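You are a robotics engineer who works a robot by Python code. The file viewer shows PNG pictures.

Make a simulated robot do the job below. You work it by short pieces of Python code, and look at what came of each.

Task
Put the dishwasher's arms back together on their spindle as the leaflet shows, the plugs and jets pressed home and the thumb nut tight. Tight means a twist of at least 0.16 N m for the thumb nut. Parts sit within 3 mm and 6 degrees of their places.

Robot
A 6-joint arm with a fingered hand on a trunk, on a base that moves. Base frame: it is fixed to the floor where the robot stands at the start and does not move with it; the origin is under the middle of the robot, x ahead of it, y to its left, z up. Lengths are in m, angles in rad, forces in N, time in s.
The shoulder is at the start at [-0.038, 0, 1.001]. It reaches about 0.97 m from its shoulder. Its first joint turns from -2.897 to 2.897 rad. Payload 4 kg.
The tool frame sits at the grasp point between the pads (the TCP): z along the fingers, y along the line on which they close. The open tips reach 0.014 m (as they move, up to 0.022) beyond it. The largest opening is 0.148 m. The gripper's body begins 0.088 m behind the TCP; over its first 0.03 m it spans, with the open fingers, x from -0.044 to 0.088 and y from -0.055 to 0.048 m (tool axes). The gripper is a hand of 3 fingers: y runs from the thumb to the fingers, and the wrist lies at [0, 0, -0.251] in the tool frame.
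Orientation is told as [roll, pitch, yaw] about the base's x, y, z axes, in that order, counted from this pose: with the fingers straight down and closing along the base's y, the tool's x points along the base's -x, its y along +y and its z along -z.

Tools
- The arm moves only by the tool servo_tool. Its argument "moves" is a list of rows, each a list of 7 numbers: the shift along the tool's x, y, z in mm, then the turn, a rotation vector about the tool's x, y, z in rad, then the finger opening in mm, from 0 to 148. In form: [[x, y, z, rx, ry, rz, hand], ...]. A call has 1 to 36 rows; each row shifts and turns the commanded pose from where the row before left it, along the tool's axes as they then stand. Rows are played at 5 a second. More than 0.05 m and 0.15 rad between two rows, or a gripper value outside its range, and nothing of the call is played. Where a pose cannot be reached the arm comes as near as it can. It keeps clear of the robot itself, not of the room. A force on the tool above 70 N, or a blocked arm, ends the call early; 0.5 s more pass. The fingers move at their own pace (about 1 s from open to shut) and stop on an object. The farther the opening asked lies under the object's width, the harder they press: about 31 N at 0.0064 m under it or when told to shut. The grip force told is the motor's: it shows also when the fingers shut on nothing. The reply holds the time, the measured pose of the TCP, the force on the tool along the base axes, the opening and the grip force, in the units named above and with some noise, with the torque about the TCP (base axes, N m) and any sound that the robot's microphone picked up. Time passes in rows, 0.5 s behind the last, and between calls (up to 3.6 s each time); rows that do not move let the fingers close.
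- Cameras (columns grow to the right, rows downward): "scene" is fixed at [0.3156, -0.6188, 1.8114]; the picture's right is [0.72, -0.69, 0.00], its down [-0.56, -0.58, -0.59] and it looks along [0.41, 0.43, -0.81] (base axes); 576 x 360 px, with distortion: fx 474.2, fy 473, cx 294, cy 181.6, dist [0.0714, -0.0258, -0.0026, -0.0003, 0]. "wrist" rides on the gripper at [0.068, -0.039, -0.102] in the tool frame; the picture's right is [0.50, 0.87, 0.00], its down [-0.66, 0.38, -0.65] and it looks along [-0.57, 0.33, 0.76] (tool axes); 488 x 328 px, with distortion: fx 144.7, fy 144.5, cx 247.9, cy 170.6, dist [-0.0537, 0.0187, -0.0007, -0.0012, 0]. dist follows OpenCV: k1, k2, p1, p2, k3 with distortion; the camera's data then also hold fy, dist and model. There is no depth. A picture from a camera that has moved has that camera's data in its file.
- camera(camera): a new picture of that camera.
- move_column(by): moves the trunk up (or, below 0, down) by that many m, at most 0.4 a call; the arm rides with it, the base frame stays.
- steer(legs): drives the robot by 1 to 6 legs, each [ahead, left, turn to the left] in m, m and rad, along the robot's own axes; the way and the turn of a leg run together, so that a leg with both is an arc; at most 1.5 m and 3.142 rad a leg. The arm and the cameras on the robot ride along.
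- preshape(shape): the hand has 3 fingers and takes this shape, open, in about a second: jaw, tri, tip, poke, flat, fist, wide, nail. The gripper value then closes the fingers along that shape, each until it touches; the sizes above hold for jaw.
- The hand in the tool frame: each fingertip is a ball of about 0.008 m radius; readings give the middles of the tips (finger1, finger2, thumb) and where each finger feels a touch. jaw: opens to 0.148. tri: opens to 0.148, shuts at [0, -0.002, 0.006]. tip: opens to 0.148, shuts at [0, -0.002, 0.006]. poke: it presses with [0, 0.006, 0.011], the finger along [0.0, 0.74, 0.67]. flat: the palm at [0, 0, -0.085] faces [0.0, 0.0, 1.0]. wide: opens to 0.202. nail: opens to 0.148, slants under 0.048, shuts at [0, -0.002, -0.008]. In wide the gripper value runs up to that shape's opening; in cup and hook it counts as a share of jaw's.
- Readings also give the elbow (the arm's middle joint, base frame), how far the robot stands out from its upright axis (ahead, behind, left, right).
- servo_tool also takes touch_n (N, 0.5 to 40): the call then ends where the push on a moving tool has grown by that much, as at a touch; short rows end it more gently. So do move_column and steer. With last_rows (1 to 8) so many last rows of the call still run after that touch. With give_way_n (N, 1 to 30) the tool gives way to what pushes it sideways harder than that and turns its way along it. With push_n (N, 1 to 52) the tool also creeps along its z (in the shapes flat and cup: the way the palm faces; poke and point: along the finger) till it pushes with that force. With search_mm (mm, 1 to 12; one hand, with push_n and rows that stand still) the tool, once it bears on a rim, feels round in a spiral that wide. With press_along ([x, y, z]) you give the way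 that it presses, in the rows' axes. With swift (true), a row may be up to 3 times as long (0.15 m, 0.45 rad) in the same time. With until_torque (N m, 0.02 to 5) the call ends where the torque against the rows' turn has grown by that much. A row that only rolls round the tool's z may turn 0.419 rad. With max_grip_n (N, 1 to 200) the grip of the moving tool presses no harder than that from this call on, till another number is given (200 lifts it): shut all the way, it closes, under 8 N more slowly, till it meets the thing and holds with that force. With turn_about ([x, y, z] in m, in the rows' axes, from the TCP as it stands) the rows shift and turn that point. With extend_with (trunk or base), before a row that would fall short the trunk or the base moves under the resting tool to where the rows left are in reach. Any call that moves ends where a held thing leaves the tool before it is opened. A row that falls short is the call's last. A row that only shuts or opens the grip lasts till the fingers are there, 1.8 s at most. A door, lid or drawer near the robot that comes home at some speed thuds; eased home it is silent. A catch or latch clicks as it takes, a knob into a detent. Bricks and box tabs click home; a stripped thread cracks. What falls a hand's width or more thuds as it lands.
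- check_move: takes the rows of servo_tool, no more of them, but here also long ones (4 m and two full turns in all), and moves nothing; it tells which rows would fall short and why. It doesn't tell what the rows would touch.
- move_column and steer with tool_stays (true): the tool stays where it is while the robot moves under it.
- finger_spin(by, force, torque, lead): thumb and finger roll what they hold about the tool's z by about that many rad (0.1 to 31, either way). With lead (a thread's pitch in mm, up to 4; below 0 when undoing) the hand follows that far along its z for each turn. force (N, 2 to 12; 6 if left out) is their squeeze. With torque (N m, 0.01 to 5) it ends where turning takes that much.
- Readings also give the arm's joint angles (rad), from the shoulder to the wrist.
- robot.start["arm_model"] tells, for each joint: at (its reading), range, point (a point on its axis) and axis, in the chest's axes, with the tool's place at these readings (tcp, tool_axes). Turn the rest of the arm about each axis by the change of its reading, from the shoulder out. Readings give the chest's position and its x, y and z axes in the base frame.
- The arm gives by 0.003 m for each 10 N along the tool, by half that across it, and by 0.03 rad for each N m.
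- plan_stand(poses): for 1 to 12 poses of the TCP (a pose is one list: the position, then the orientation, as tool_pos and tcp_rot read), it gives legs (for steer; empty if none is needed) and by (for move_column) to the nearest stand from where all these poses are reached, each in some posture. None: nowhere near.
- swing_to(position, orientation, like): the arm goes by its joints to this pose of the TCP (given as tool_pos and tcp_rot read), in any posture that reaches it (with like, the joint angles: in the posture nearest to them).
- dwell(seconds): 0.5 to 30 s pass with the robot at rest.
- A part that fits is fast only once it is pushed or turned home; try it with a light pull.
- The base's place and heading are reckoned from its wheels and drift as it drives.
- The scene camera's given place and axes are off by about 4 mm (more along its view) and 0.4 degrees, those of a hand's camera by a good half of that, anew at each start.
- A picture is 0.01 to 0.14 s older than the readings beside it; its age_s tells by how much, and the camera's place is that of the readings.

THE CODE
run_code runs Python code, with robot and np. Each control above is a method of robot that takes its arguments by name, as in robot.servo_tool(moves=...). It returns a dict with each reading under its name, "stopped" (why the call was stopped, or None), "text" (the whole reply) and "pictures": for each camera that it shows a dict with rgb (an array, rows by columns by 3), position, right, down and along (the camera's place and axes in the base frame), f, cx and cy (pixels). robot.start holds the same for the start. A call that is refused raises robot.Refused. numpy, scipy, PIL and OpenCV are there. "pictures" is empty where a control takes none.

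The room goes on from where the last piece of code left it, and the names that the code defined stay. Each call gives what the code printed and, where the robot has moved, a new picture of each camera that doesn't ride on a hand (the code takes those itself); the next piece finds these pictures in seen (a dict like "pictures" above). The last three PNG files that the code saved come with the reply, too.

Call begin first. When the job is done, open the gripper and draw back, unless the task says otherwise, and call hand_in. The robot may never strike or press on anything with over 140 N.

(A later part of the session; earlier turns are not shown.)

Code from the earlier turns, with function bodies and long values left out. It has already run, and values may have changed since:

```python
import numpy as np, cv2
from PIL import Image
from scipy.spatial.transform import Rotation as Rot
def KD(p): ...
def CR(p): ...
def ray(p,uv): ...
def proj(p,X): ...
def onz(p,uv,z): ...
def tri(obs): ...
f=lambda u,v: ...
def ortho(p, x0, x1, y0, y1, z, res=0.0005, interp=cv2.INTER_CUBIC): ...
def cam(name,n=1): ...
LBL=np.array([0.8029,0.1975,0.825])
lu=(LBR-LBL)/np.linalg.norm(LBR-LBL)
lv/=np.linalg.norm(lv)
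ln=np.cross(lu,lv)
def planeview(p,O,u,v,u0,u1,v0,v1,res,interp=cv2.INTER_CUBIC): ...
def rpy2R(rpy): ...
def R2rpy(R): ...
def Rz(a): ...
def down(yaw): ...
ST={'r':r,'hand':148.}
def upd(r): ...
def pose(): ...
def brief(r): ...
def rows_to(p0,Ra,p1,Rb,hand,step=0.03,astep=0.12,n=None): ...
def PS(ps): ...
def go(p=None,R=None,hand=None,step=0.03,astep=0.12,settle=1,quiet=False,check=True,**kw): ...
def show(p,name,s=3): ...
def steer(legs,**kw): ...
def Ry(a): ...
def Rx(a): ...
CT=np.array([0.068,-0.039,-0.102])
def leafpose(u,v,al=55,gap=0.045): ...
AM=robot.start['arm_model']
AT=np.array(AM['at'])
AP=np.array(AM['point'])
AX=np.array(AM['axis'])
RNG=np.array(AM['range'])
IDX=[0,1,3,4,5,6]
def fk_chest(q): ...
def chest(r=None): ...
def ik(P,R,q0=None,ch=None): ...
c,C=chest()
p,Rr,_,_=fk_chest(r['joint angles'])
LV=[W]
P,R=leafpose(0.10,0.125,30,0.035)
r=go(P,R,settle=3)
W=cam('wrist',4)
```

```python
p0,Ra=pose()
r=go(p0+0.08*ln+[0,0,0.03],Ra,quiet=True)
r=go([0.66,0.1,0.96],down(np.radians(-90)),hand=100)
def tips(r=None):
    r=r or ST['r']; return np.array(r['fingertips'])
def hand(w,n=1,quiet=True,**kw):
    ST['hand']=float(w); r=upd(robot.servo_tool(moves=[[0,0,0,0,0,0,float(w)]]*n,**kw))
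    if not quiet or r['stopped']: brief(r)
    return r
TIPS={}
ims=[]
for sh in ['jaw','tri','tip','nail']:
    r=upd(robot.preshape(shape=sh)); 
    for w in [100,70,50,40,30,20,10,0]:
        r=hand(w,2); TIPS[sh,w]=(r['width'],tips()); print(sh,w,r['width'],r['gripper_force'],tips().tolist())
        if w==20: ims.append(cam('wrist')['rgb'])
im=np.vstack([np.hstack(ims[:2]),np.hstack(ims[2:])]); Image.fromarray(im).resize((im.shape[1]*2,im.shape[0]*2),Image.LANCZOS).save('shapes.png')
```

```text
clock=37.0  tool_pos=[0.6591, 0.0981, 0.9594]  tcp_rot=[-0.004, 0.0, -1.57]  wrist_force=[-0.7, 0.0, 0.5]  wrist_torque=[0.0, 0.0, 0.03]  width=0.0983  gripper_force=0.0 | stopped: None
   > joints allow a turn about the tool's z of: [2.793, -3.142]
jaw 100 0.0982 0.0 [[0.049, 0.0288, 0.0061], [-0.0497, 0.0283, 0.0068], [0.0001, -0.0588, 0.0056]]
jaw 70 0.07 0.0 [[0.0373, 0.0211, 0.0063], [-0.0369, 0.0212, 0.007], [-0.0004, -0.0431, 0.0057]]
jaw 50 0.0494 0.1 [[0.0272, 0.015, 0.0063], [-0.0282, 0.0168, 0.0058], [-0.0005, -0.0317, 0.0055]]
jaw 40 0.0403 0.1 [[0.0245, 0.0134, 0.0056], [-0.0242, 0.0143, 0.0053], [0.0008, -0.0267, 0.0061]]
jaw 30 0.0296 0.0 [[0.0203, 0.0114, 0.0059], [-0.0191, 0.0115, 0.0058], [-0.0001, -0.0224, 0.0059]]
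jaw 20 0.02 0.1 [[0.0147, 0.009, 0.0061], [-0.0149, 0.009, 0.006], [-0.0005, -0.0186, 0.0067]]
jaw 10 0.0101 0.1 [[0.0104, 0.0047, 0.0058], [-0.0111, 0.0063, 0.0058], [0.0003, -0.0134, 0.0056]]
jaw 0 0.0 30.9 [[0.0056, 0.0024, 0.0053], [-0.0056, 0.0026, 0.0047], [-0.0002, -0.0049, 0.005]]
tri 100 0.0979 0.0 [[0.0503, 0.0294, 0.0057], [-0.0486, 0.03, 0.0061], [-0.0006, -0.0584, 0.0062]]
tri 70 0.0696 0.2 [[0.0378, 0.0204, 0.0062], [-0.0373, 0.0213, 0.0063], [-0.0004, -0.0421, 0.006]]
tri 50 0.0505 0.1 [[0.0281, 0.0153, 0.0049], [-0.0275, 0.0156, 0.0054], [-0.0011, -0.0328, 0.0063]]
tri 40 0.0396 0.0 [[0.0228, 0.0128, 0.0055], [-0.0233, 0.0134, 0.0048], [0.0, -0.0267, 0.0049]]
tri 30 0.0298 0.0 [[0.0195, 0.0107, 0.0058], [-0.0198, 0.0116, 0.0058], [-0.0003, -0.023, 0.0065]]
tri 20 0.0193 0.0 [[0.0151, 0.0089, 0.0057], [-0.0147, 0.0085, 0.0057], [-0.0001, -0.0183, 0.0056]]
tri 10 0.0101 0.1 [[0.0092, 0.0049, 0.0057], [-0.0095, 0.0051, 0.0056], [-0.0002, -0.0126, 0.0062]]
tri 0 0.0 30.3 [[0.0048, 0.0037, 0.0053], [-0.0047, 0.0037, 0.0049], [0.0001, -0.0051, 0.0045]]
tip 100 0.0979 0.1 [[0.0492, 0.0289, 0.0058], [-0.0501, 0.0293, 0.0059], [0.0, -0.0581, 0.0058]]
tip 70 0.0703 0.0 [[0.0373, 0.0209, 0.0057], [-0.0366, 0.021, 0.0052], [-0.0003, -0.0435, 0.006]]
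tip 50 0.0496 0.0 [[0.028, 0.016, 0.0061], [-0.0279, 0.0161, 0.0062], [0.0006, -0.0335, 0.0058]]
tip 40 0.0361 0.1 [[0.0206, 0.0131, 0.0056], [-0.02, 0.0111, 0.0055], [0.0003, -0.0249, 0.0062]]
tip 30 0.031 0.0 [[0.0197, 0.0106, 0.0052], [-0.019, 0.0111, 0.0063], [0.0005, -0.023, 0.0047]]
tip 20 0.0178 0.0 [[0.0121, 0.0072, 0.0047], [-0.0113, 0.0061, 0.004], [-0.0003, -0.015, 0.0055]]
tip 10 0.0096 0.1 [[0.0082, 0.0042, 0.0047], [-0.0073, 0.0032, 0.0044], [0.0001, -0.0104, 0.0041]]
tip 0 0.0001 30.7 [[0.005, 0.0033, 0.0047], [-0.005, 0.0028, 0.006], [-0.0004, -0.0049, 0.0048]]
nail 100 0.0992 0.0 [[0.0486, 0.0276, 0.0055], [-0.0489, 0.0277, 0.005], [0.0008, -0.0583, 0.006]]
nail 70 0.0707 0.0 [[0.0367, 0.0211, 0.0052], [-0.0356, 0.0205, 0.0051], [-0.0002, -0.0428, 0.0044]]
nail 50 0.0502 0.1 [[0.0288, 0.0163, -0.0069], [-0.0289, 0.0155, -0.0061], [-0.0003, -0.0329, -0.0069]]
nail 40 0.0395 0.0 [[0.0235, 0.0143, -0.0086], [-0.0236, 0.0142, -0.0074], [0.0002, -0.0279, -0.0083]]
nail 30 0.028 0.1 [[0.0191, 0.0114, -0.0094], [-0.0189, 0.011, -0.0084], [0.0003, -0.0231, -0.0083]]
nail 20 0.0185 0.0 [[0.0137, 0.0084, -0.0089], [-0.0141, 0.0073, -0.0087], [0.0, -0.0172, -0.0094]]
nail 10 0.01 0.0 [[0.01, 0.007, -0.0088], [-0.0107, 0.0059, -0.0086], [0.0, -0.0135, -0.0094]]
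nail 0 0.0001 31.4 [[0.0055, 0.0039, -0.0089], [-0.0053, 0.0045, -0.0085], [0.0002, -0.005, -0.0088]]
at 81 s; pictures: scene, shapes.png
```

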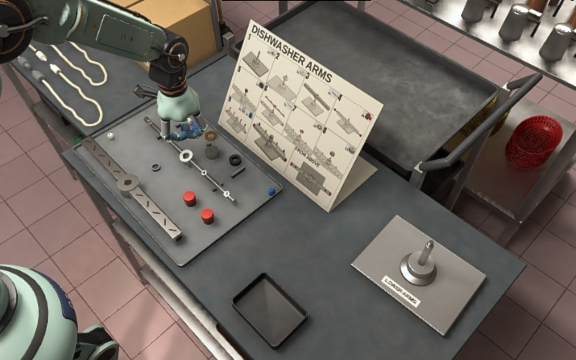

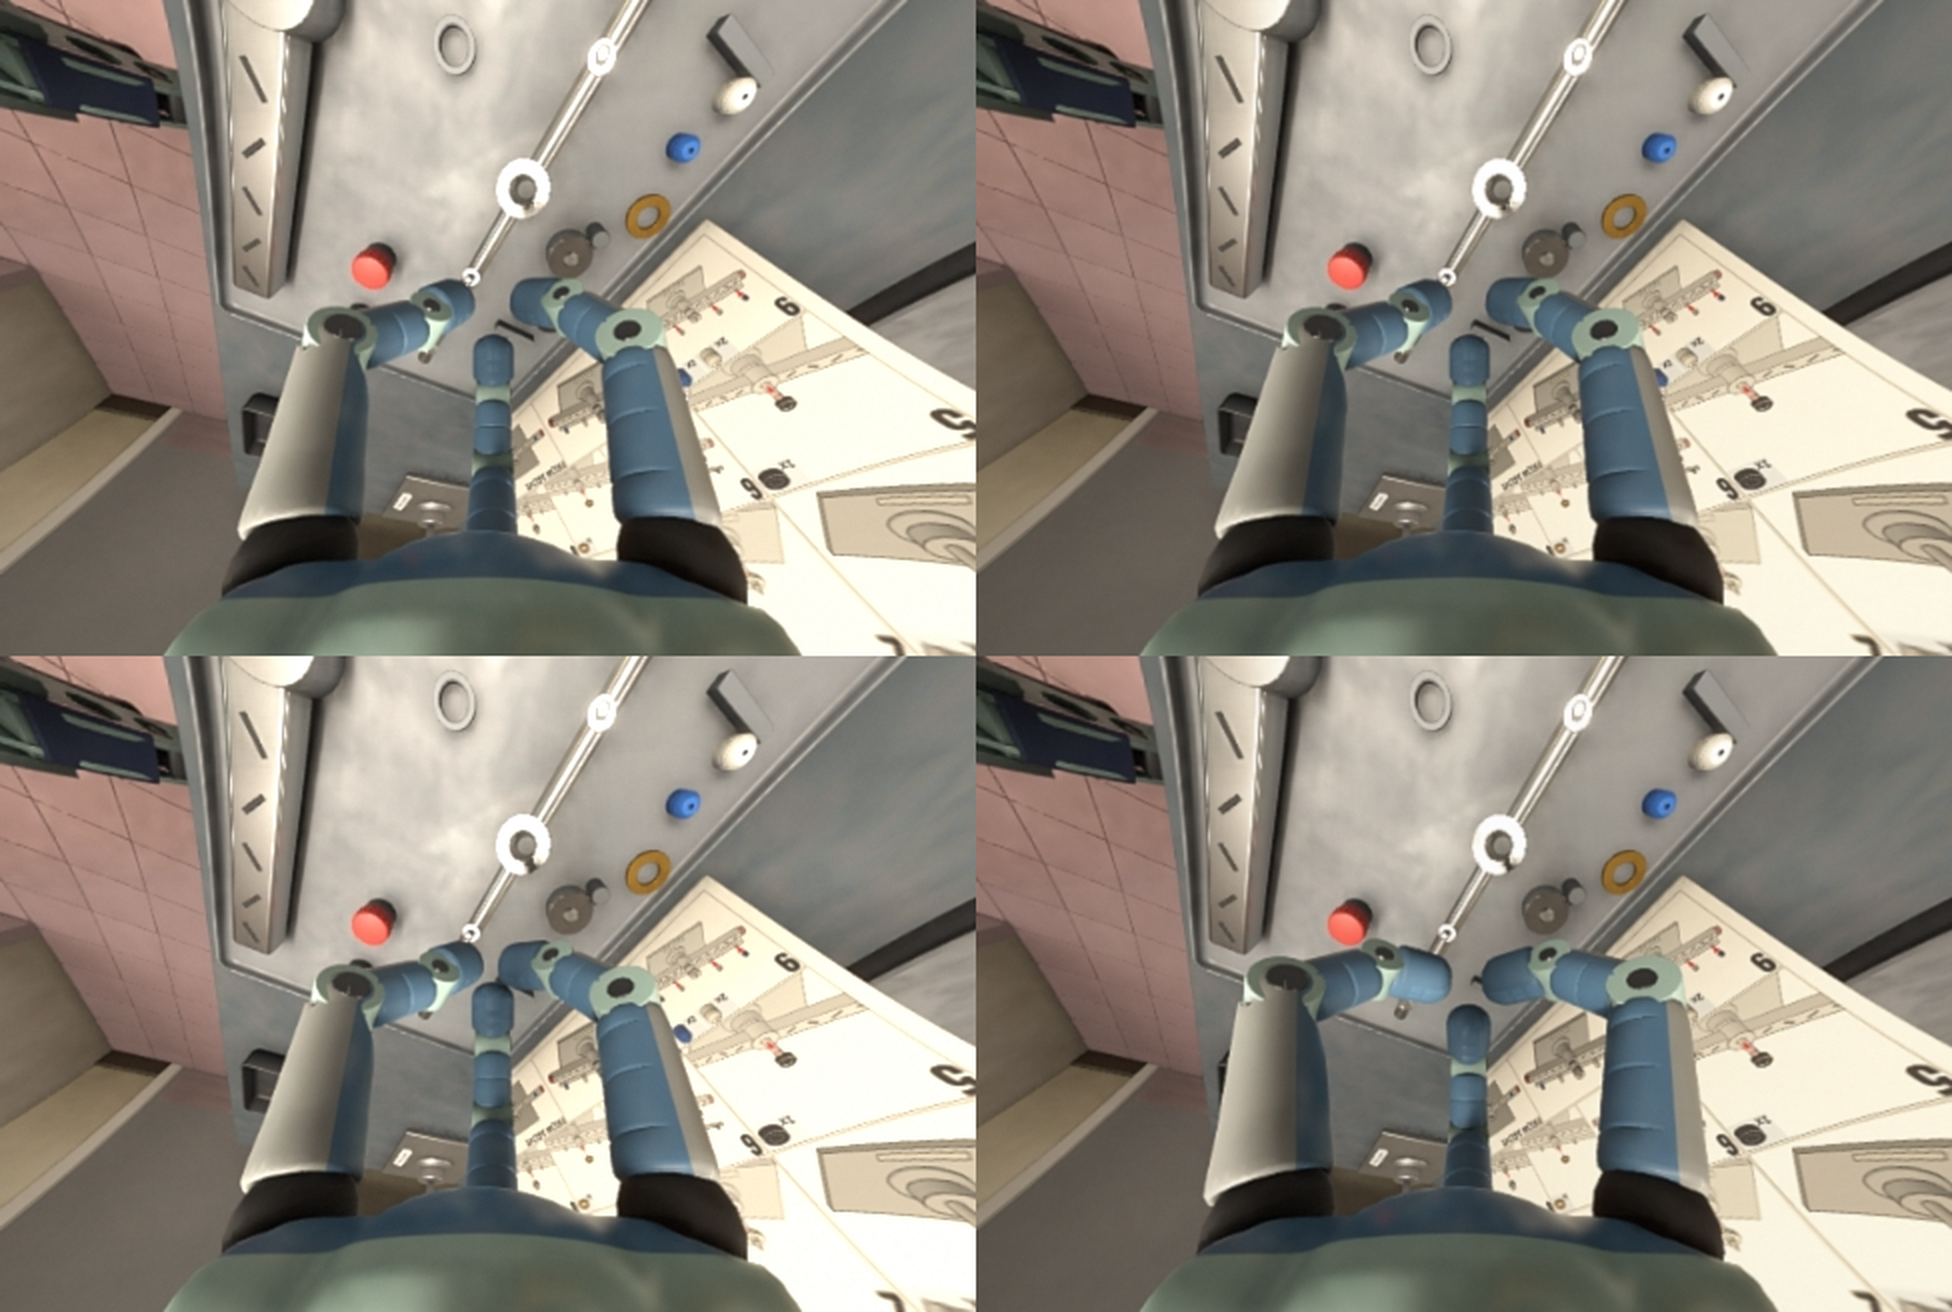

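```python
upd(robot.preshape(shape='tip')); ST['hand']=148.
def snap(n=3):
    # wrist picture with the tool pose derived from the camera's data
    p=cam('wrist',n); p['base']=ST['r']['robot x, y, heading']; return p
VIEWS=[]
plan=[([0.70,0.20,0.93],30),([0.72,0.12,0.93],-30),([0.68,0.05,0.93],-90),([0.64,0.14,0.93],-150),([0.62,0.16,0.93],-210),([0.66,0.26,0.93],-250),([0.64,0.04,0.93],-245),([0.58,0.02,0.93],-170),([0.62,-0.04,0.93],-90),([0.68,0.0,0.93],-20),([0.66,0.06,0.93],50),([0.66,0.27,0.93],0),([0.6,0.22,0.93],-90)]
for P,yw in plan:
    _,Ra=pose()
    cur=ST.get('yaw',-90)
    if abs(yw-cur)>150: go(None,down(np.radians((yw+cur)/2)),quiet=True)
    r=go(P,down(np.radians(yw)),settle=3,quiet=True); ST['yaw']=yw
    VIEWS.append(snap()); print(r['tool_pos'],r['tcp_rot'],r['robot x, y, heading'])
def grid(ims,nc,name,s=1):
    ims=list(ims)
    while len(ims)%nc: ims.append(np.zeros_like(ims[0]))
    im=np.vstack([np.hstack(ims[i:i+nc]) for i in range(0,len(ims),nc)])
    Image.fromarray(im).resize((int(im.shape[1]*s),int(im.shape[0]*s)),Image.LANCZOS).save(name)
grid([v['rgb'][:200] for v in VIEWS[:6]],2,'a.png',2)
grid([v['rgb'][:200] for v in VIEWS[6:]],2,'b.png',2)
```

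```text
[0.7014, 0.2011, 0.9303] [0.002, -0.006, 0.517] [0.15, 0.004, -0.005]
[0.7201, 0.1187, 0.9295] [-0.001, -0.003, -0.523] [0.15, 0.004, -0.005]
[0.6804, 0.0513, 0.9292] [-0.004, 0.0, -1.572] [0.1501, 0.004, -0.005]
[0.6385, 0.14, 0.9308] [0.003, 0.0, -2.62] [0.1501, 0.004, -0.005]
[0.621, 0.158, 0.9309] [0.003, 0.004, 2.622] [0.1501, 0.004, -0.005]
Traceback (most recent call last):
  File "code18", line 12, in <module>
    r=go(P,down(np.radians(yw)),settle=3,quiet=True); ST['yaw']=yw
  File "code8", line 11, in go
    raise RuntimeError('NOT REACHABLE: '+c['text'])
RuntimeError: NOT REACHABLE: would fall short: row 5, 6 (row 5: joint 6 at its end (1 is at the shoulder); short by 0.015 m and 0.105 rad; another posture of the arm reaches the last pose; with extend_with the robot looks for a place from which the rows are in reach)
fingertips at the last pose, as now bent (base frame): [[0.646, 0.18, 0.923], [0.597, 0.313, 0.924], [0.737, 0.289, 0.924]]
at 96 s; pictures: scene
```

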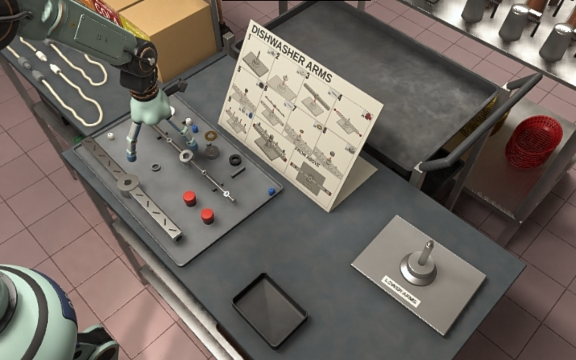

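```python
plan=[([0.66,0.26,0.93],-220),([0.64,0.04,0.93],-240),([0.58,0.02,0.93],-170),([0.62,-0.04,0.93],-90),([0.68,0.0,0.93],-20),([0.66,0.06,0.93],50),([0.66,0.27,0.93],0),([0.6,0.22,0.93],-90)]
for P,yw in plan:
    r=go(P,down(np.radians(yw)),settle=3,quiet=True); ST['yaw']=yw
    VIEWS.append(snap()); print(r['tool_pos'],r['tcp_rot'],r['robot x, y, heading'])
def grid(ims,nc,name,s=1):
    ims=list(ims)
    while len(ims)%nc: ims.append(np.zeros_like(ims[0]))
    im=np.vstack([np.hstack(ims[i:i+nc]) for i in range(0,len(ims),nc)])
    Image.fromarray(im).resize((int(im.shape[1]*s),int(im.shape[0]*s)),Image.LANCZOS).save(name)
grid([v['rgb'][:270] for v in VIEWS[:6]],2,'a.png',2)
grid([v['rgb'][:270] for v in VIEWS[6:12]],2,'b.png',2)
```

```text
[0.6605, 0.2618, 0.9297] [-0.004, -0.006, 2.448] [0.15, 0.004, -0.005]
[0.6388, 0.0378, 0.9303] [-0.001, 0.003, 2.094] [0.1501, 0.004, -0.005]
[0.5805, 0.0211, 0.9322] [0.0, 0.001, -2.971] [0.15, 0.004, -0.005]
[0.6189, -0.0392, 0.9289] [-0.001, 0.004, -1.568] [0.15, 0.004, -0.005]
[0.6809, 0.0007, 0.9295] [-0.003, 0.003, -0.352] [0.15, 0.004, -0.005]
[0.6607, 0.0585, 0.9274] [0.001, 0.003, 0.873] [0.1501, 0.004, -0.005]
[0.6585, 0.2662, 0.9327] [-0.005, -0.005, -0.001] [0.15, 0.004, -0.005]
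[0.6, 0.2235, 0.9274] [0.005, 0.003, -1.569] [0.1501, 0.004, -0.005]
at 118 s; pictures: scene, a.png, b.png
```

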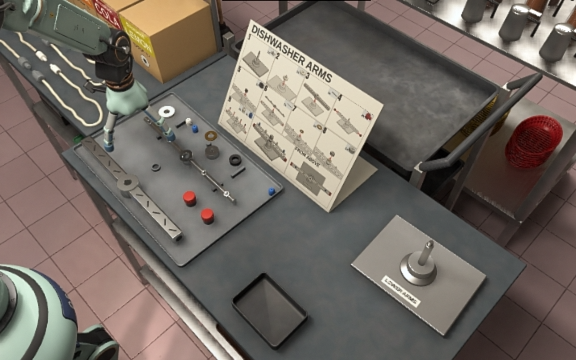

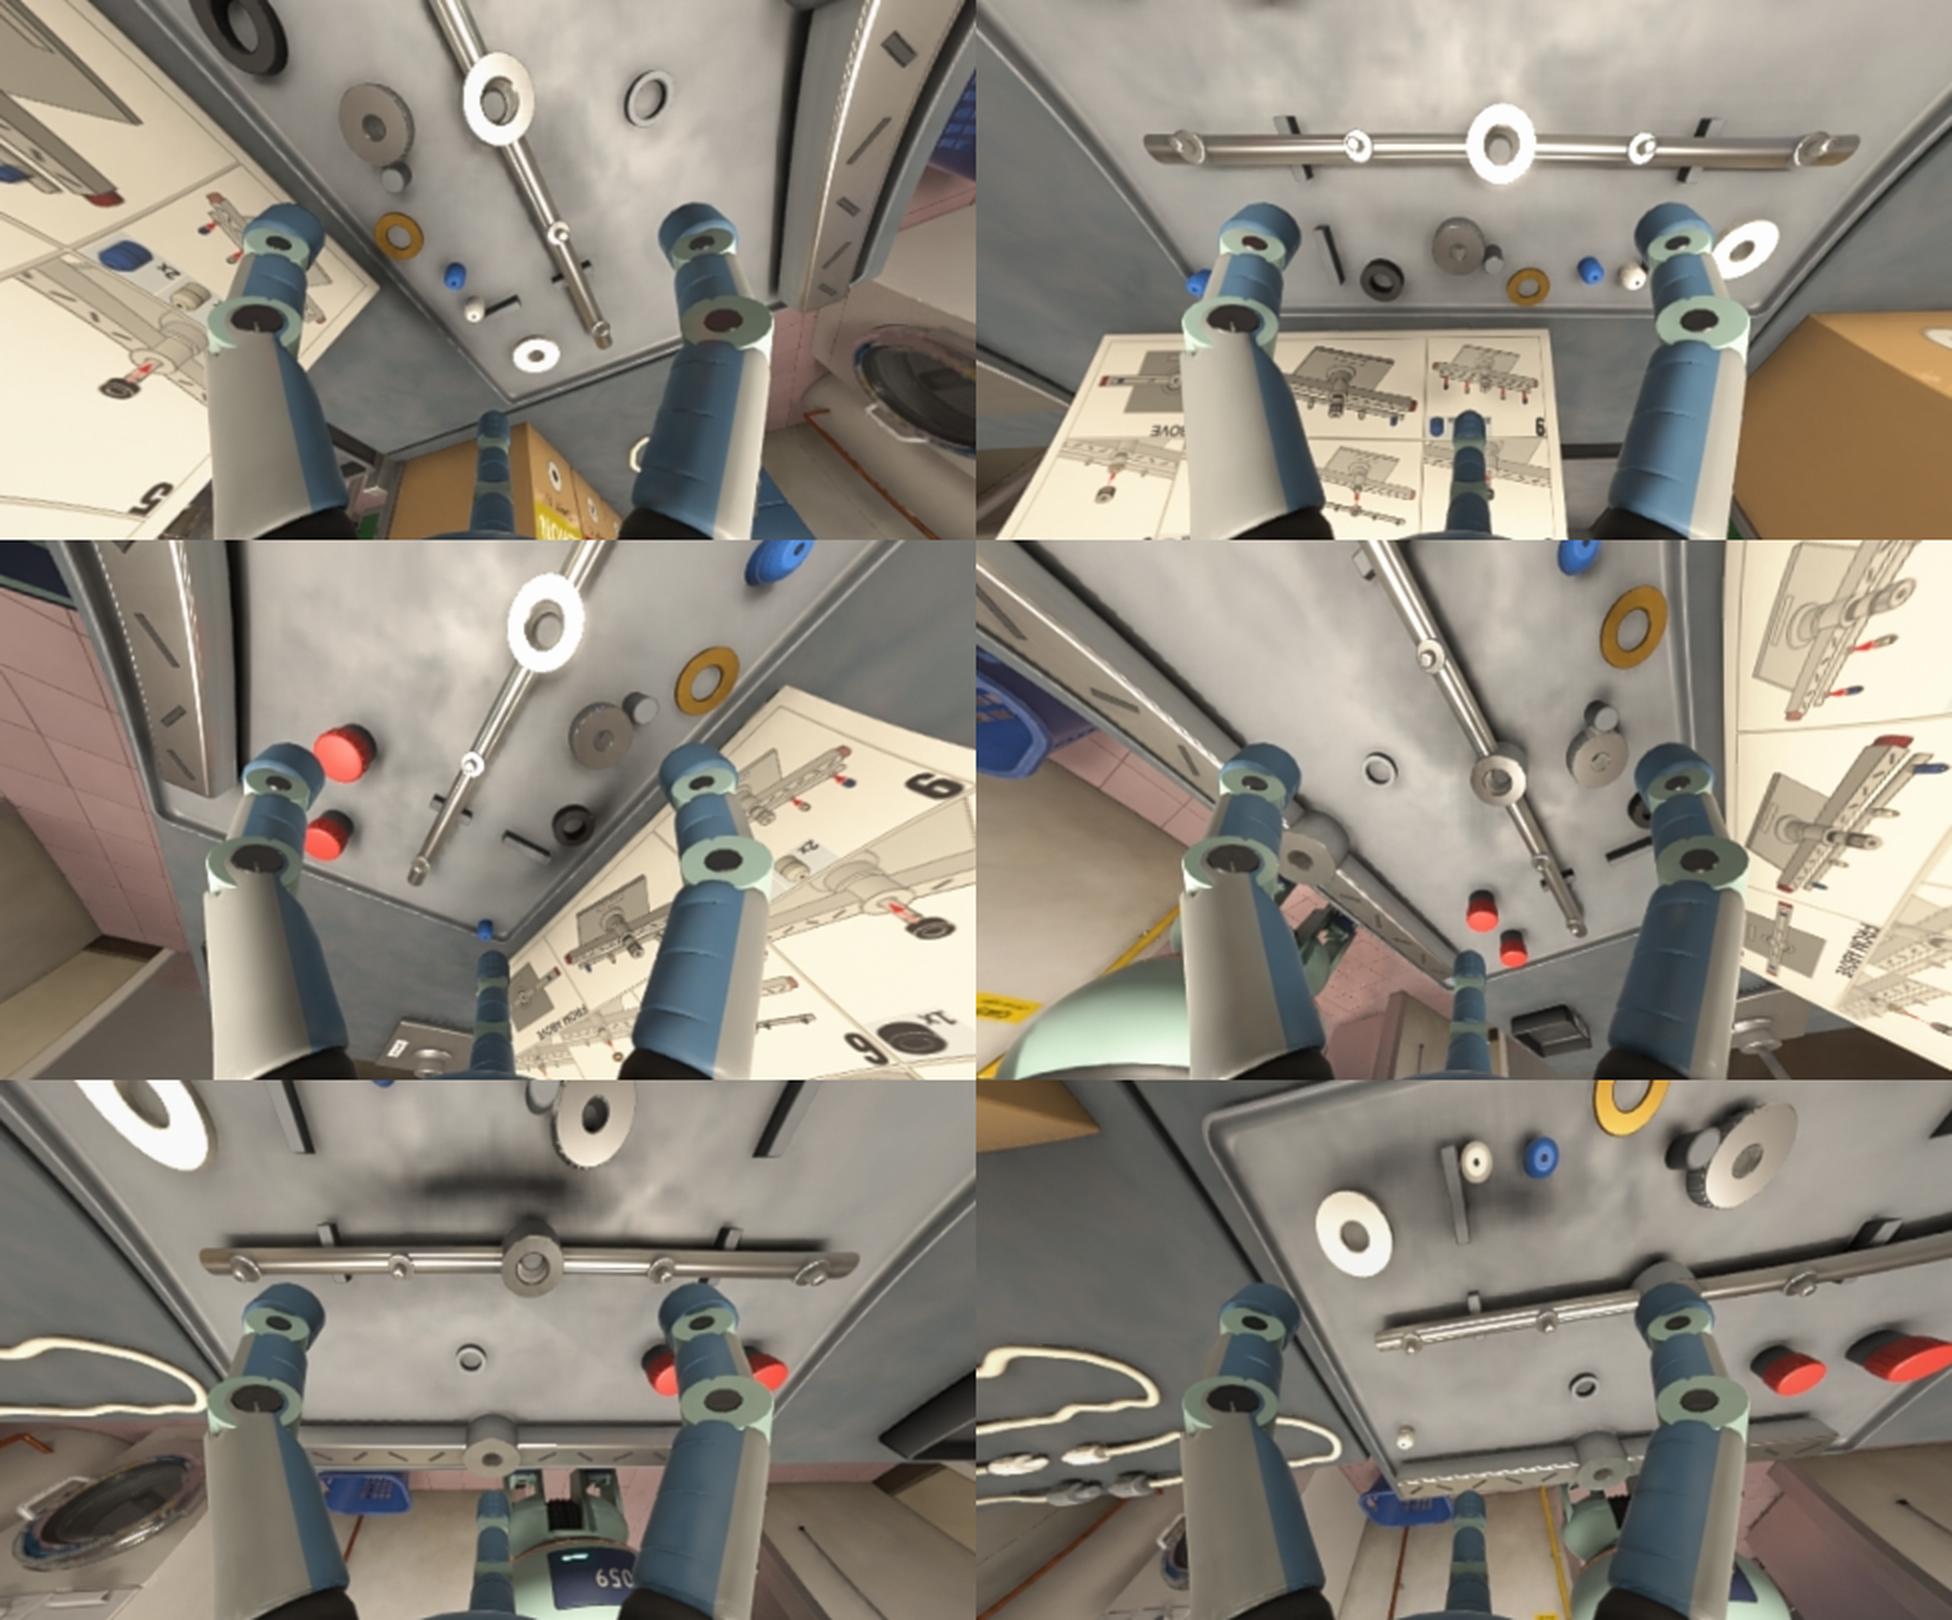

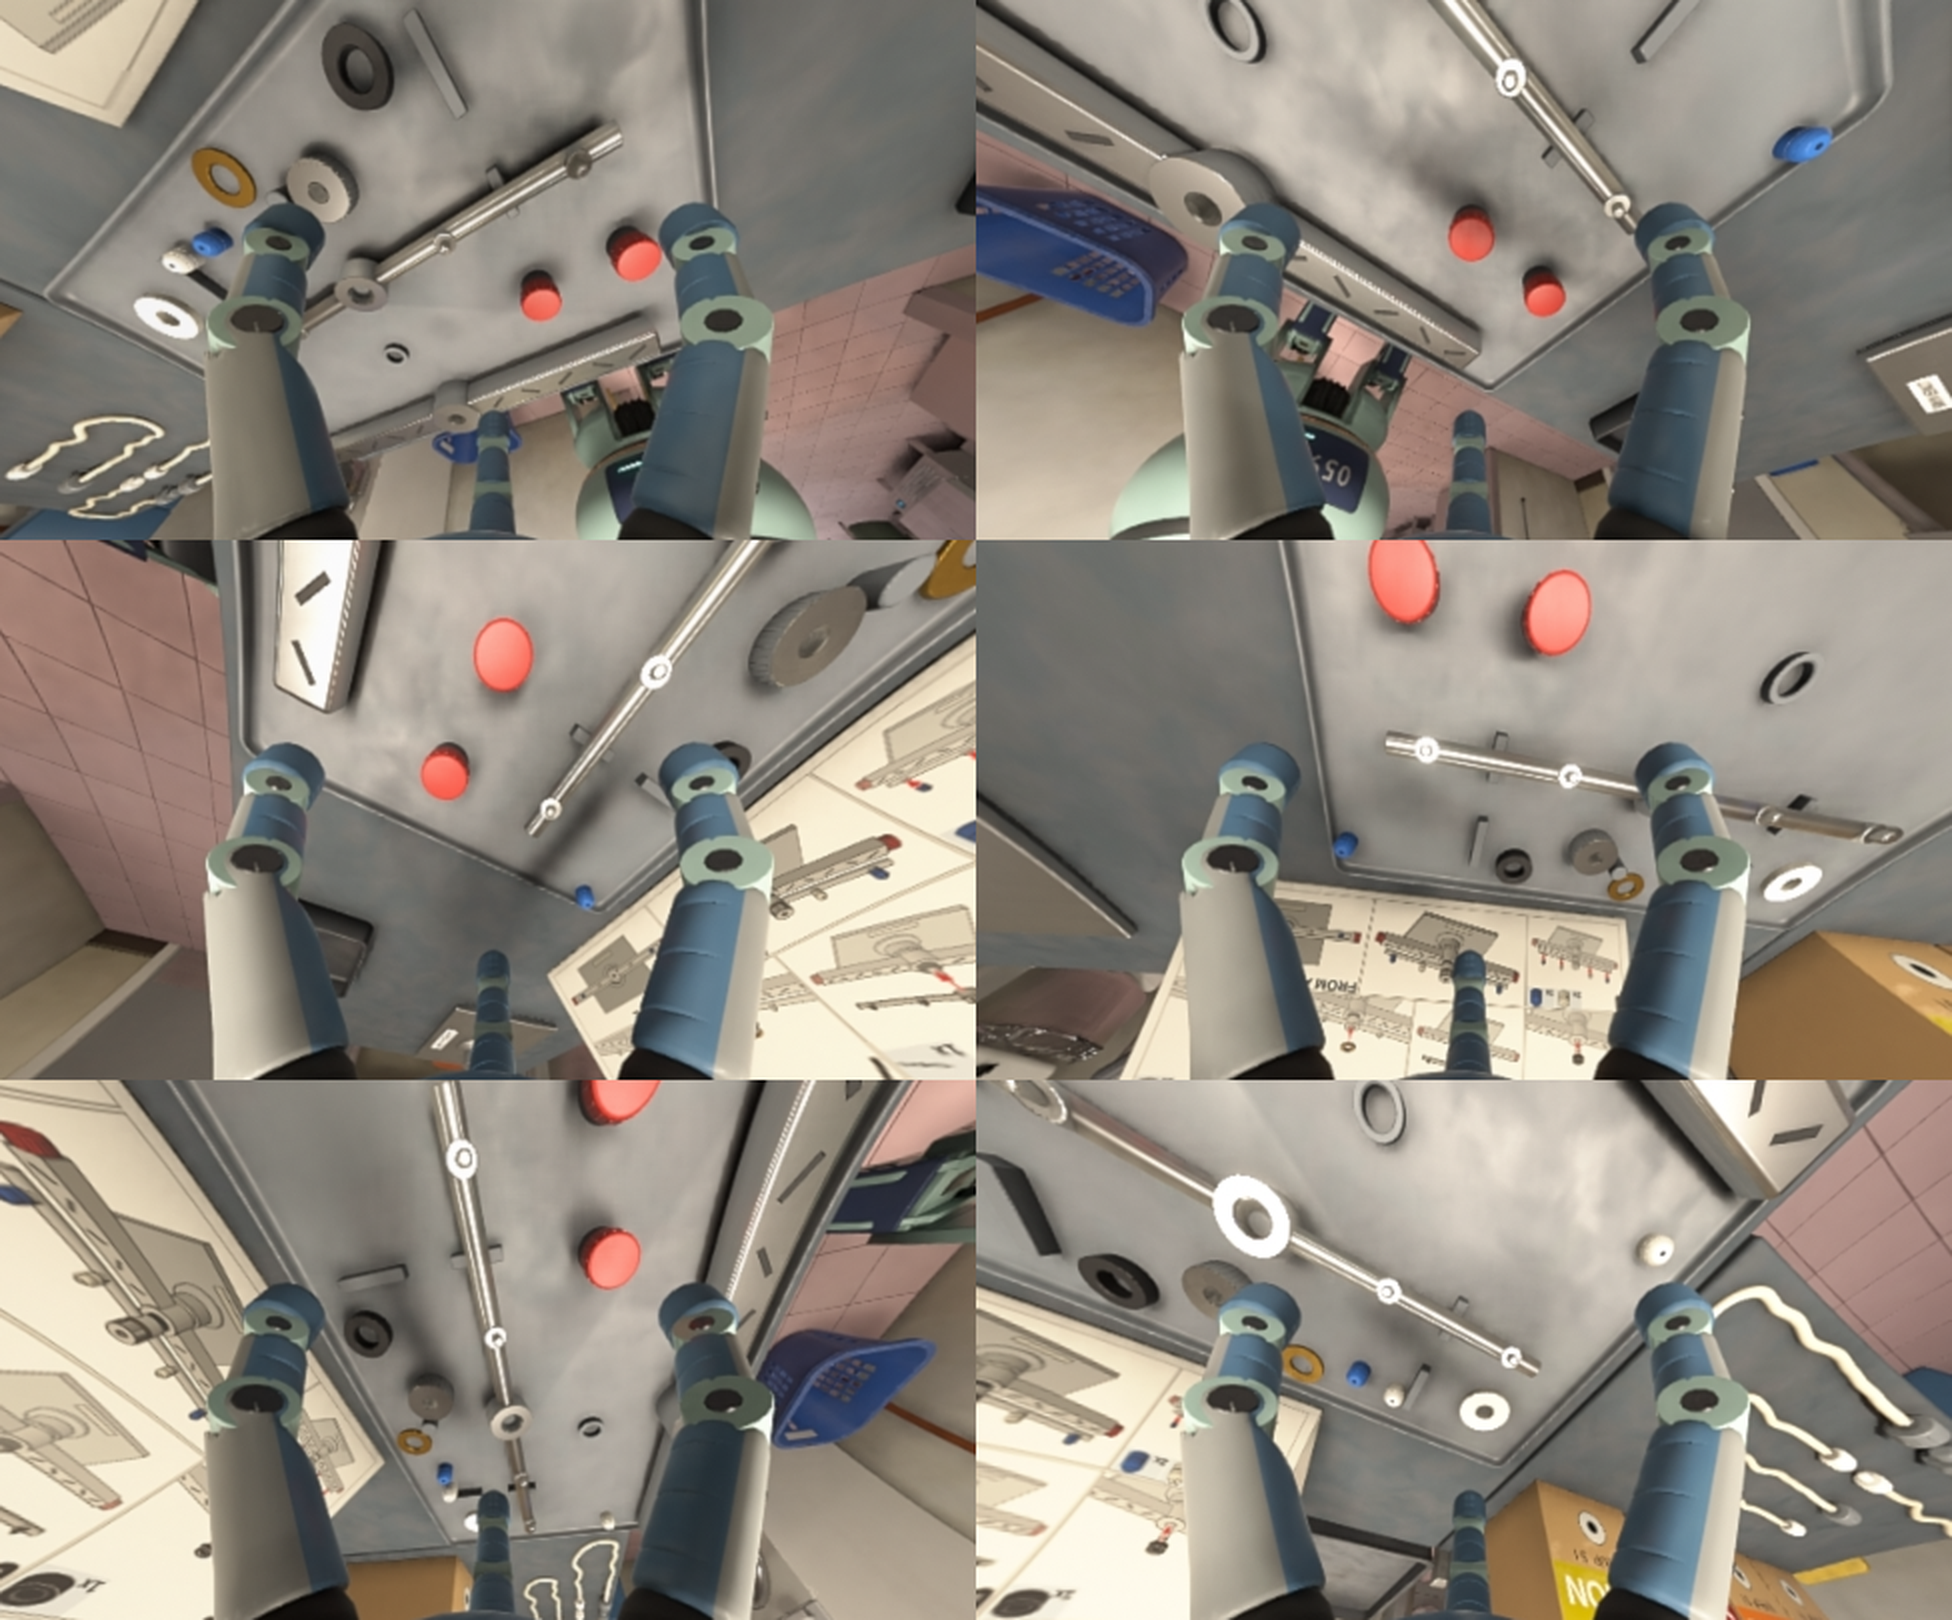

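```python
from scipy.optimize import least_squares
from scipy.ndimage import map_coordinates, gaussian_filter
def g(view,u,v):
    k=view%6; return (VIEWS[view],((u-976*(k%2)+.5)/2-.5,(v-540*(k//2)+.5)/2-.5))
OB={'brass':[(0,399,236),(1,1528,286),(2,707,681),(3,1633,626),(6,224,177),(10,415,1441),(11,1302,1363)],
'washer':[(0,537,355),(1,1747,249),(5,1354,1233),(6,167,318),(9,1793,883),(11,1485,1411)],
'rhub':[(0,499,98),(1,1502,143),(2,546,622),(3,1498,780),(4,533,1266),(6,361,293),(10,511,1421),(11,1251,1216)],
'plugA':[(2,343,757),(3,1483,916),(5,1794,1376),(6,541,303),(7,1471,240),(8,503,654),(9,1558,611),(10,611,1258)],
'plugB':[(2,325,840),(3,1514,955),(6,637,258),(7,1545,298),(8,445,776),(9,1402,573)],
'nut':[(0,374,127),(1,1457,252),(2,603,739),(3,1603,762),(4,595,1115),(5,1747,1157),(6,319,193),(8,815,640),(9,1600,856),(10,431,1401)],
'spacer':[(1,1382,281),(2,575,826),(6,356,68),(9,1515,866),(10,368,1335),(11,1112,1282)],
'whub':[(3,1300,858),(4,491,1459),(5,1604,1474),(6,456,414),(7,1202,207)],
'jetW1':[(0,472,316),(1,1636,283),(5,1476,1162),(6,175,264),(11,1393,1402)],
'jetB1':[(0,454,282),(1,1594,277),(2,797,550),(5,1544,1158),(6,203,247),(11,1355,1378)],
'jetW2':[(5,1403,1444),(11,1663,1253)],
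'jetB2':[(2,485,935),(7,1813,146),(8,588,903),(9,1342,851)],
'ring':[(0,648,98),(3,1379,771),(4,471,1358),(5,1585,1387),(6,397,354),(7,1236,25),(9,1794,678),(11,1380,1110)],
}
PT={}
for k,o in OB.items():
    X,res=tri([g(*a) for a in o]); PT[k]=X; print(k,X,np.round(np.abs(res).max(),1))
```

```text
brass [0.761  0.1661 0.8263] 3.1
washer [0.7249 0.3206 0.8313] 2.1
rhub [0.6603 0.1361 0.8514] 3.6
plugA [0.5868 0.0267 0.8494] 2.4
plugB [ 0.5864 -0.045   0.8487] 1.5
nut [0.723 0.112 0.842] 2.8
spacer [0.7505 0.0507 0.836 ] 3.6
whub [0.5039 0.1627 0.8566] 2.6
jetW1 [0.7462 0.2425 0.8431] 2.5
jetB1 [0.7413 0.2095 0.8432] 2.3
jetW2 [0.5605 0.3435 0.8413] 1.2
jetB2 [ 0.7488 -0.0906  0.8424] 2.5
ring [0.5884 0.1771 0.8296] 3.1
at 118 s; pictures: none, as the robot has not moved
```

```python
CAL=np.zeros(6)  # shift (cam axes), rotvec (cam axes)
def corr(p,cal=None):
    cal=CAL if cal is None else cal
    q=dict(p); M=CR(p); q['position']=p['position']+M@cal[:3]; M2=M@Rot.from_rotvec(cal[3:6]).as_matrix()
    q['right'],q['down'],q['along']=M2.T; return q
keys=list(OB)
def resf(x):
    out=[]; VV=[corr(v,x[:6]) for v in VIEWS]
    for i,k in enumerate(keys):
        for a in OB[k]:
            out+=list(proj(VV[a[0]],x[6+3*i:9+3*i])-np.array(g(*a)[1]))
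    return np.array(out)
s=least_squares(resf,np.r_[np.zeros(6),np.concatenate([PT[k] for k in keys])],loss='soft_l1',f_scale=0.5,x_scale=0.001)
print(s.x[:6],np.std(s.fun),np.abs(s.fun).max())
CAL=s.x[:6].copy()
for i,k in enumerate(keys): PT[k]=s.x[6+3*i:9+3*i]; print(k,PT[k])
def tile(p,c,z,half=0.03,res=0.00025,cross=True):
    im=ortho(p,c[0]-half,c[0]+half-1e-9,c[1]-half,c[1]+half-1e-9,z,res).copy()
    if cross:
        h=int(round(half/res)); im[h,::4]=(0,255,0); im[::4,h]=(0,255,0)
        for k in range(-int(half/0.005),int(half/0.005)+1):
            j=h+int(round(k*0.005/res))
            if 0<=j<im.shape[0]: im[j,h-3:h+4]=(0,255,0); im[h-3:h+4,j]=(0,255,0)
    return im
ims=[]
for k in ['brass','washer','rhub','plugA','nut','spacer']:
    for a in OB[k][:6]: ims.append(tile(corr(VIEWS[a[0]]),PT[k],PT[k][2],0.03,0.0002))
grid(ims,6,'t.png')
```

```text
[ 0.0016  0.0496 -0.0595 -0.0108 -0.     -0.0007] 0.9020460804824953 2.952034067405961
brass [0.7607 0.1669 0.9054]
washer [0.7236 0.32   0.9119]
rhub [0.6598 0.1363 0.9302]
plugA [0.5877 0.0269 0.9298]
plugB [ 0.5876 -0.0438  0.9305]
nut [0.7225 0.1119 0.9211]
spacer [0.7508 0.0513 0.915 ]
whub [0.5038 0.1617 0.9372]
jetW1 [0.7444 0.2428 0.9225]
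jetB1 [0.7404 0.2098 0.9225]
jetW2 [0.5608 0.3416 0.9228]
jetB2 [ 0.7452 -0.0869  0.9267]
ring [0.5883 0.1764 0.9079]
at 118 s; pictures: t.png
```

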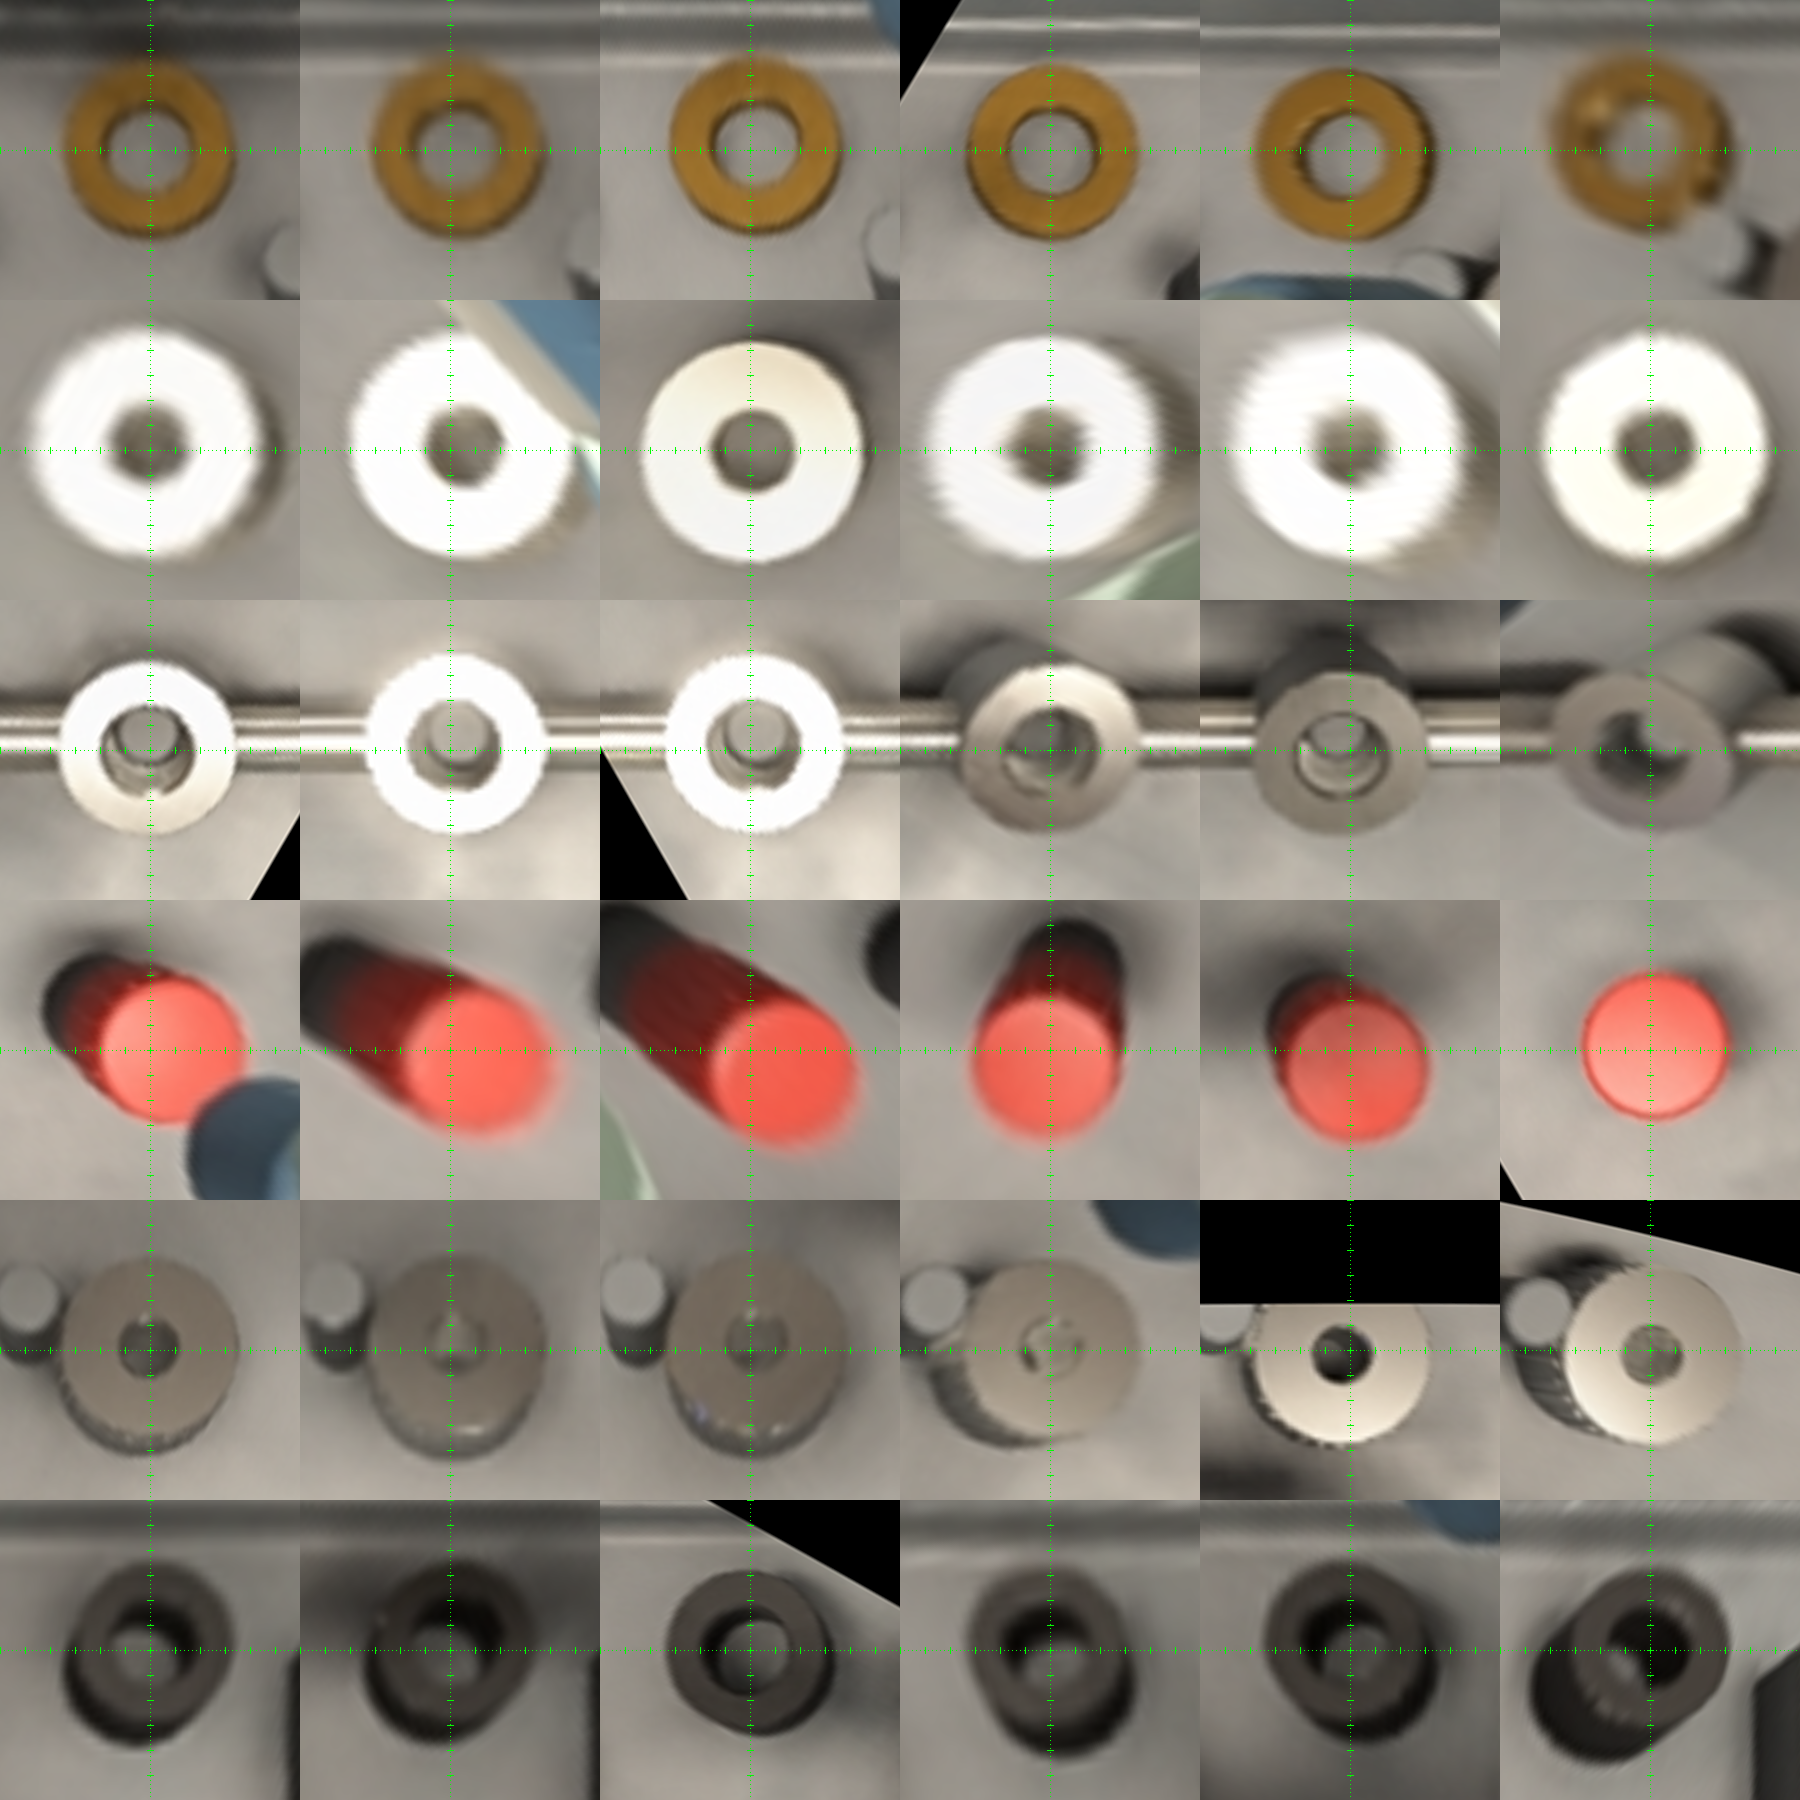

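```python
for k,o in OB.items(): PT[k]=tri([g(*a) for a in o])[0]
def resf2(x):
    return np.r_[resf(x),x[:3]/0.002*0.7,x[3:6]/0.005*0.7]
s=least_squares(resf2,np.r_[np.zeros(6),np.concatenate([PT[k] for k in keys])],loss='soft_l1',f_scale=0.5,x_scale=0.001)
print(s.x[:6],np.std(s.fun),np.abs(s.fun).max())
CAL=s.x[:6].copy()
for i,k in enumerate(keys): PT[k]=s.x[6+3*i:9+3*i]; print(k,PT[k])
# per-view residual in mm on the plane
for vi in range(12):
    d=[ (onz(corr(VIEWS[vi]),g(*a)[1],PT[k][2])-PT[k])[:2]*1000 for k in keys for a in OB[k] if a[0]==vi]
    print(vi,np.round(np.median(d,0),1),np.round(np.std(d,0),1),len(d))
prev=None
for i in range(6):
    r=upd(robot.dwell(seconds=0.5)); p=robot.camera(camera='wrist')['pictures']['wrist']
    gimg=cv2.cvtColor(p['rgb'],cv2.COLOR_RGB2GRAY).astype(np.float32)[:100,100:400]
    if prev is None: prev=gimg
    print(r['tool_pos'],r['tcp_rot'],p['position'],p['along'],np.round(cv2.phaseCorrelate(prev,gimg)[0],2),r['chest position'])
```

```text
[ 0.0015 -0.0004 -0.0006 -0.0074  0.0002 -0.0002] 0.8939267435081696 2.9511475842152777
brass [0.7612 0.167  0.8275]
washer [0.724  0.3204 0.8338]
rhub [0.6599 0.1363 0.8528]
plugA [0.5875 0.027  0.8519]
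plugB [ 0.5874 -0.0441  0.8522]
nut [0.7225 0.1122 0.8437]
spacer [0.7508 0.0512 0.8375]
whub [0.5042 0.1615 0.8598]
jetW1 [0.7448 0.243  0.8446]
jetB1 [0.7407 0.21   0.8448]
jetW2 [0.561  0.3418 0.845 ]
jetB2 [ 0.7455 -0.0872  0.8483]
ring [0.5883 0.1765 0.8303]
0 [0.1 0.5] [0.8 0.4] 7
1 [ 0.  -1.6] [1.1 1. ] 7
2 [1.6 0.4] [0.8 1. ] 8
3 [1.5 0.5] [0.8 0.9] 7
4 [0.2 1. ] [0.7 0.1] 4
5 [-0.8  0.2] [0.9 0.9] 8
6 [0.1 0.1] [2.2 1.6] 11
7 [-2.  -0.3] [1.  0.9] 5
8 [0.7 0.1] [0.5 0. ] 4
9 [-0.9  0.5] [1.7 1.4] 7
10 [-0.4 -0.4] [0.7 0.5] 5
11 [-0.6 -0.6] [1.1 0.6] 8
[0.6, 0.2236, 0.9273] [0.005, 0.003, -1.569] [0.5601 0.2916 1.0296] [ 0.3313 -0.5609 -0.7588] [0. 0.] [0.1108, -0.0002, 1.1654]
[0.6001, 0.2236, 0.9273] [0.005, 0.003, -1.569] [0.5601 0.2916 1.0296] [ 0.3314 -0.5609 -0.7588] [-0.06 -0.01] [0.1108, -0.0002, 1.1654]
[0.6001, 0.2236, 0.9274] [0.005, 0.003, -1.569] [0.5601 0.2916 1.0296] [ 0.3313 -0.5609 -0.7588] [-0.06 -0.03] [0.1108, -0.0002, 1.1654]
[0.6, 0.2236, 0.9273] [0.005, 0.003, -1.569] [0.5601 0.2916 1.0296] [ 0.3313 -0.5609 -0.7588] [-0.02 -0.01] [0.1108, -0.0002, 1.1654]
[0.6001, 0.2236, 0.9274] [0.005, 0.003, -1.569] [0.5601 0.2916 1.0296] [ 0.3313 -0.5609 -0.7588] [-0.06 -0.01] [0.1108, -0.0002, 1.1654]
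[0.6, 0.2236, 0.9274] [0.005, 0.003, -1.569] [0.5601 0.2916 1.0296] [ 0.3313 -0.5609 -0.7588] [-0.05 -0.02] [0.1108, -0.0002, 1.1654]
at 121 s; pictures: scene
```

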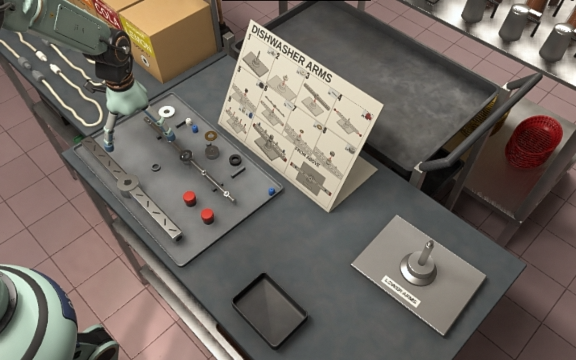

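```python
def nudge(dp=(0,0,0),drot=(0,0,0),n=1,settle=1,**kw):
    # shift and turn given in base axes
    p0,Ra=pose()
    d=Ra.T@np.array(dp,float)*1000/n; w=Ra.T@np.array(drot,float)/n
    rows=[];Rc=np.eye(3)
    for i in range(n):
        rows.append([*map(float,Rc.T@d),*map(float,w),ST['hand']]); Rc=Rc@Rot.from_rotvec(w).as_matrix()
    rows+=[[0,0,0,0,0,0,ST['hand']]]*settle
    return upd(robot.servo_tool(moves=rows,**kw))
def trim(P,R,tol=0.0004,atol=0.003,it=6,verbose=False):
    for i in range(it):
        p0,Ra=pose(); e=np.array(P)-p0; w=Rot.from_matrix(R@Ra.T).as_rotvec()
        if verbose: print('  err',np.round(e*1000,1),np.round(w,4))
        if np.linalg.norm(e)<tol and np.linalg.norm(w)<atol: break
        r=nudge(e*0.9,w*0.9,settle=2)
        if r['stopped']: brief(r); break
    p0,Ra=pose(); return np.round((np.array(P)-p0)*1000,1)
def gof(P,R,verbose=False,**kw):
    r=go(P,R,quiet=True,settle=2,**kw)
    if r['stopped']: return r
    e=trim(P,R,verbose=verbose); print('at',ST['r']['tool_pos'],ST['r']['tcp_rot'],'err',e); return ST['r']
def snap(n=3):
    p=cam('wrist',n); q=corr(p); q['raw']={k:p[k] for k in p if k!='rgb'}; q['tool']=pose(); q['tips']=tips(); return q
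r=gof([0.724,0.320,0.89],down(np.radians(-30)),verbose=True,hand=70)
W=snap(); show(W,'wrist.png')
print(r['joint angles'])
```

```text
err [-0.2  1.3 -1.2] [-0.0045 -0.0078  0.0014]
  err [ 0.7 -1.3 -0.1] [ 0.0009 -0.0005 -0.0056]
  err [-2.2  0.4 -0.8] [ 0.0026 -0.0015  0.0004]
  err [1.2 0.4 1.3] [ 0.0026 -0.0015  0.0004]
  err [ 0.6 -0.3  0. ] [-0.0082  0.0059  0.0014]
  err [-0.5  0.4 -0.9] [ 0.0025 -0.0037  0.0024]
at [0.7244, 0.3211, 0.8889] [-0.004, 0.002, -0.526] err [-0.4 -1.1  1.1]
[-0.504, 1.049, 0.0, 1.005, -0.047, 1.016, -0.518]
at 128 s; pictures: scene, wrist.png
```

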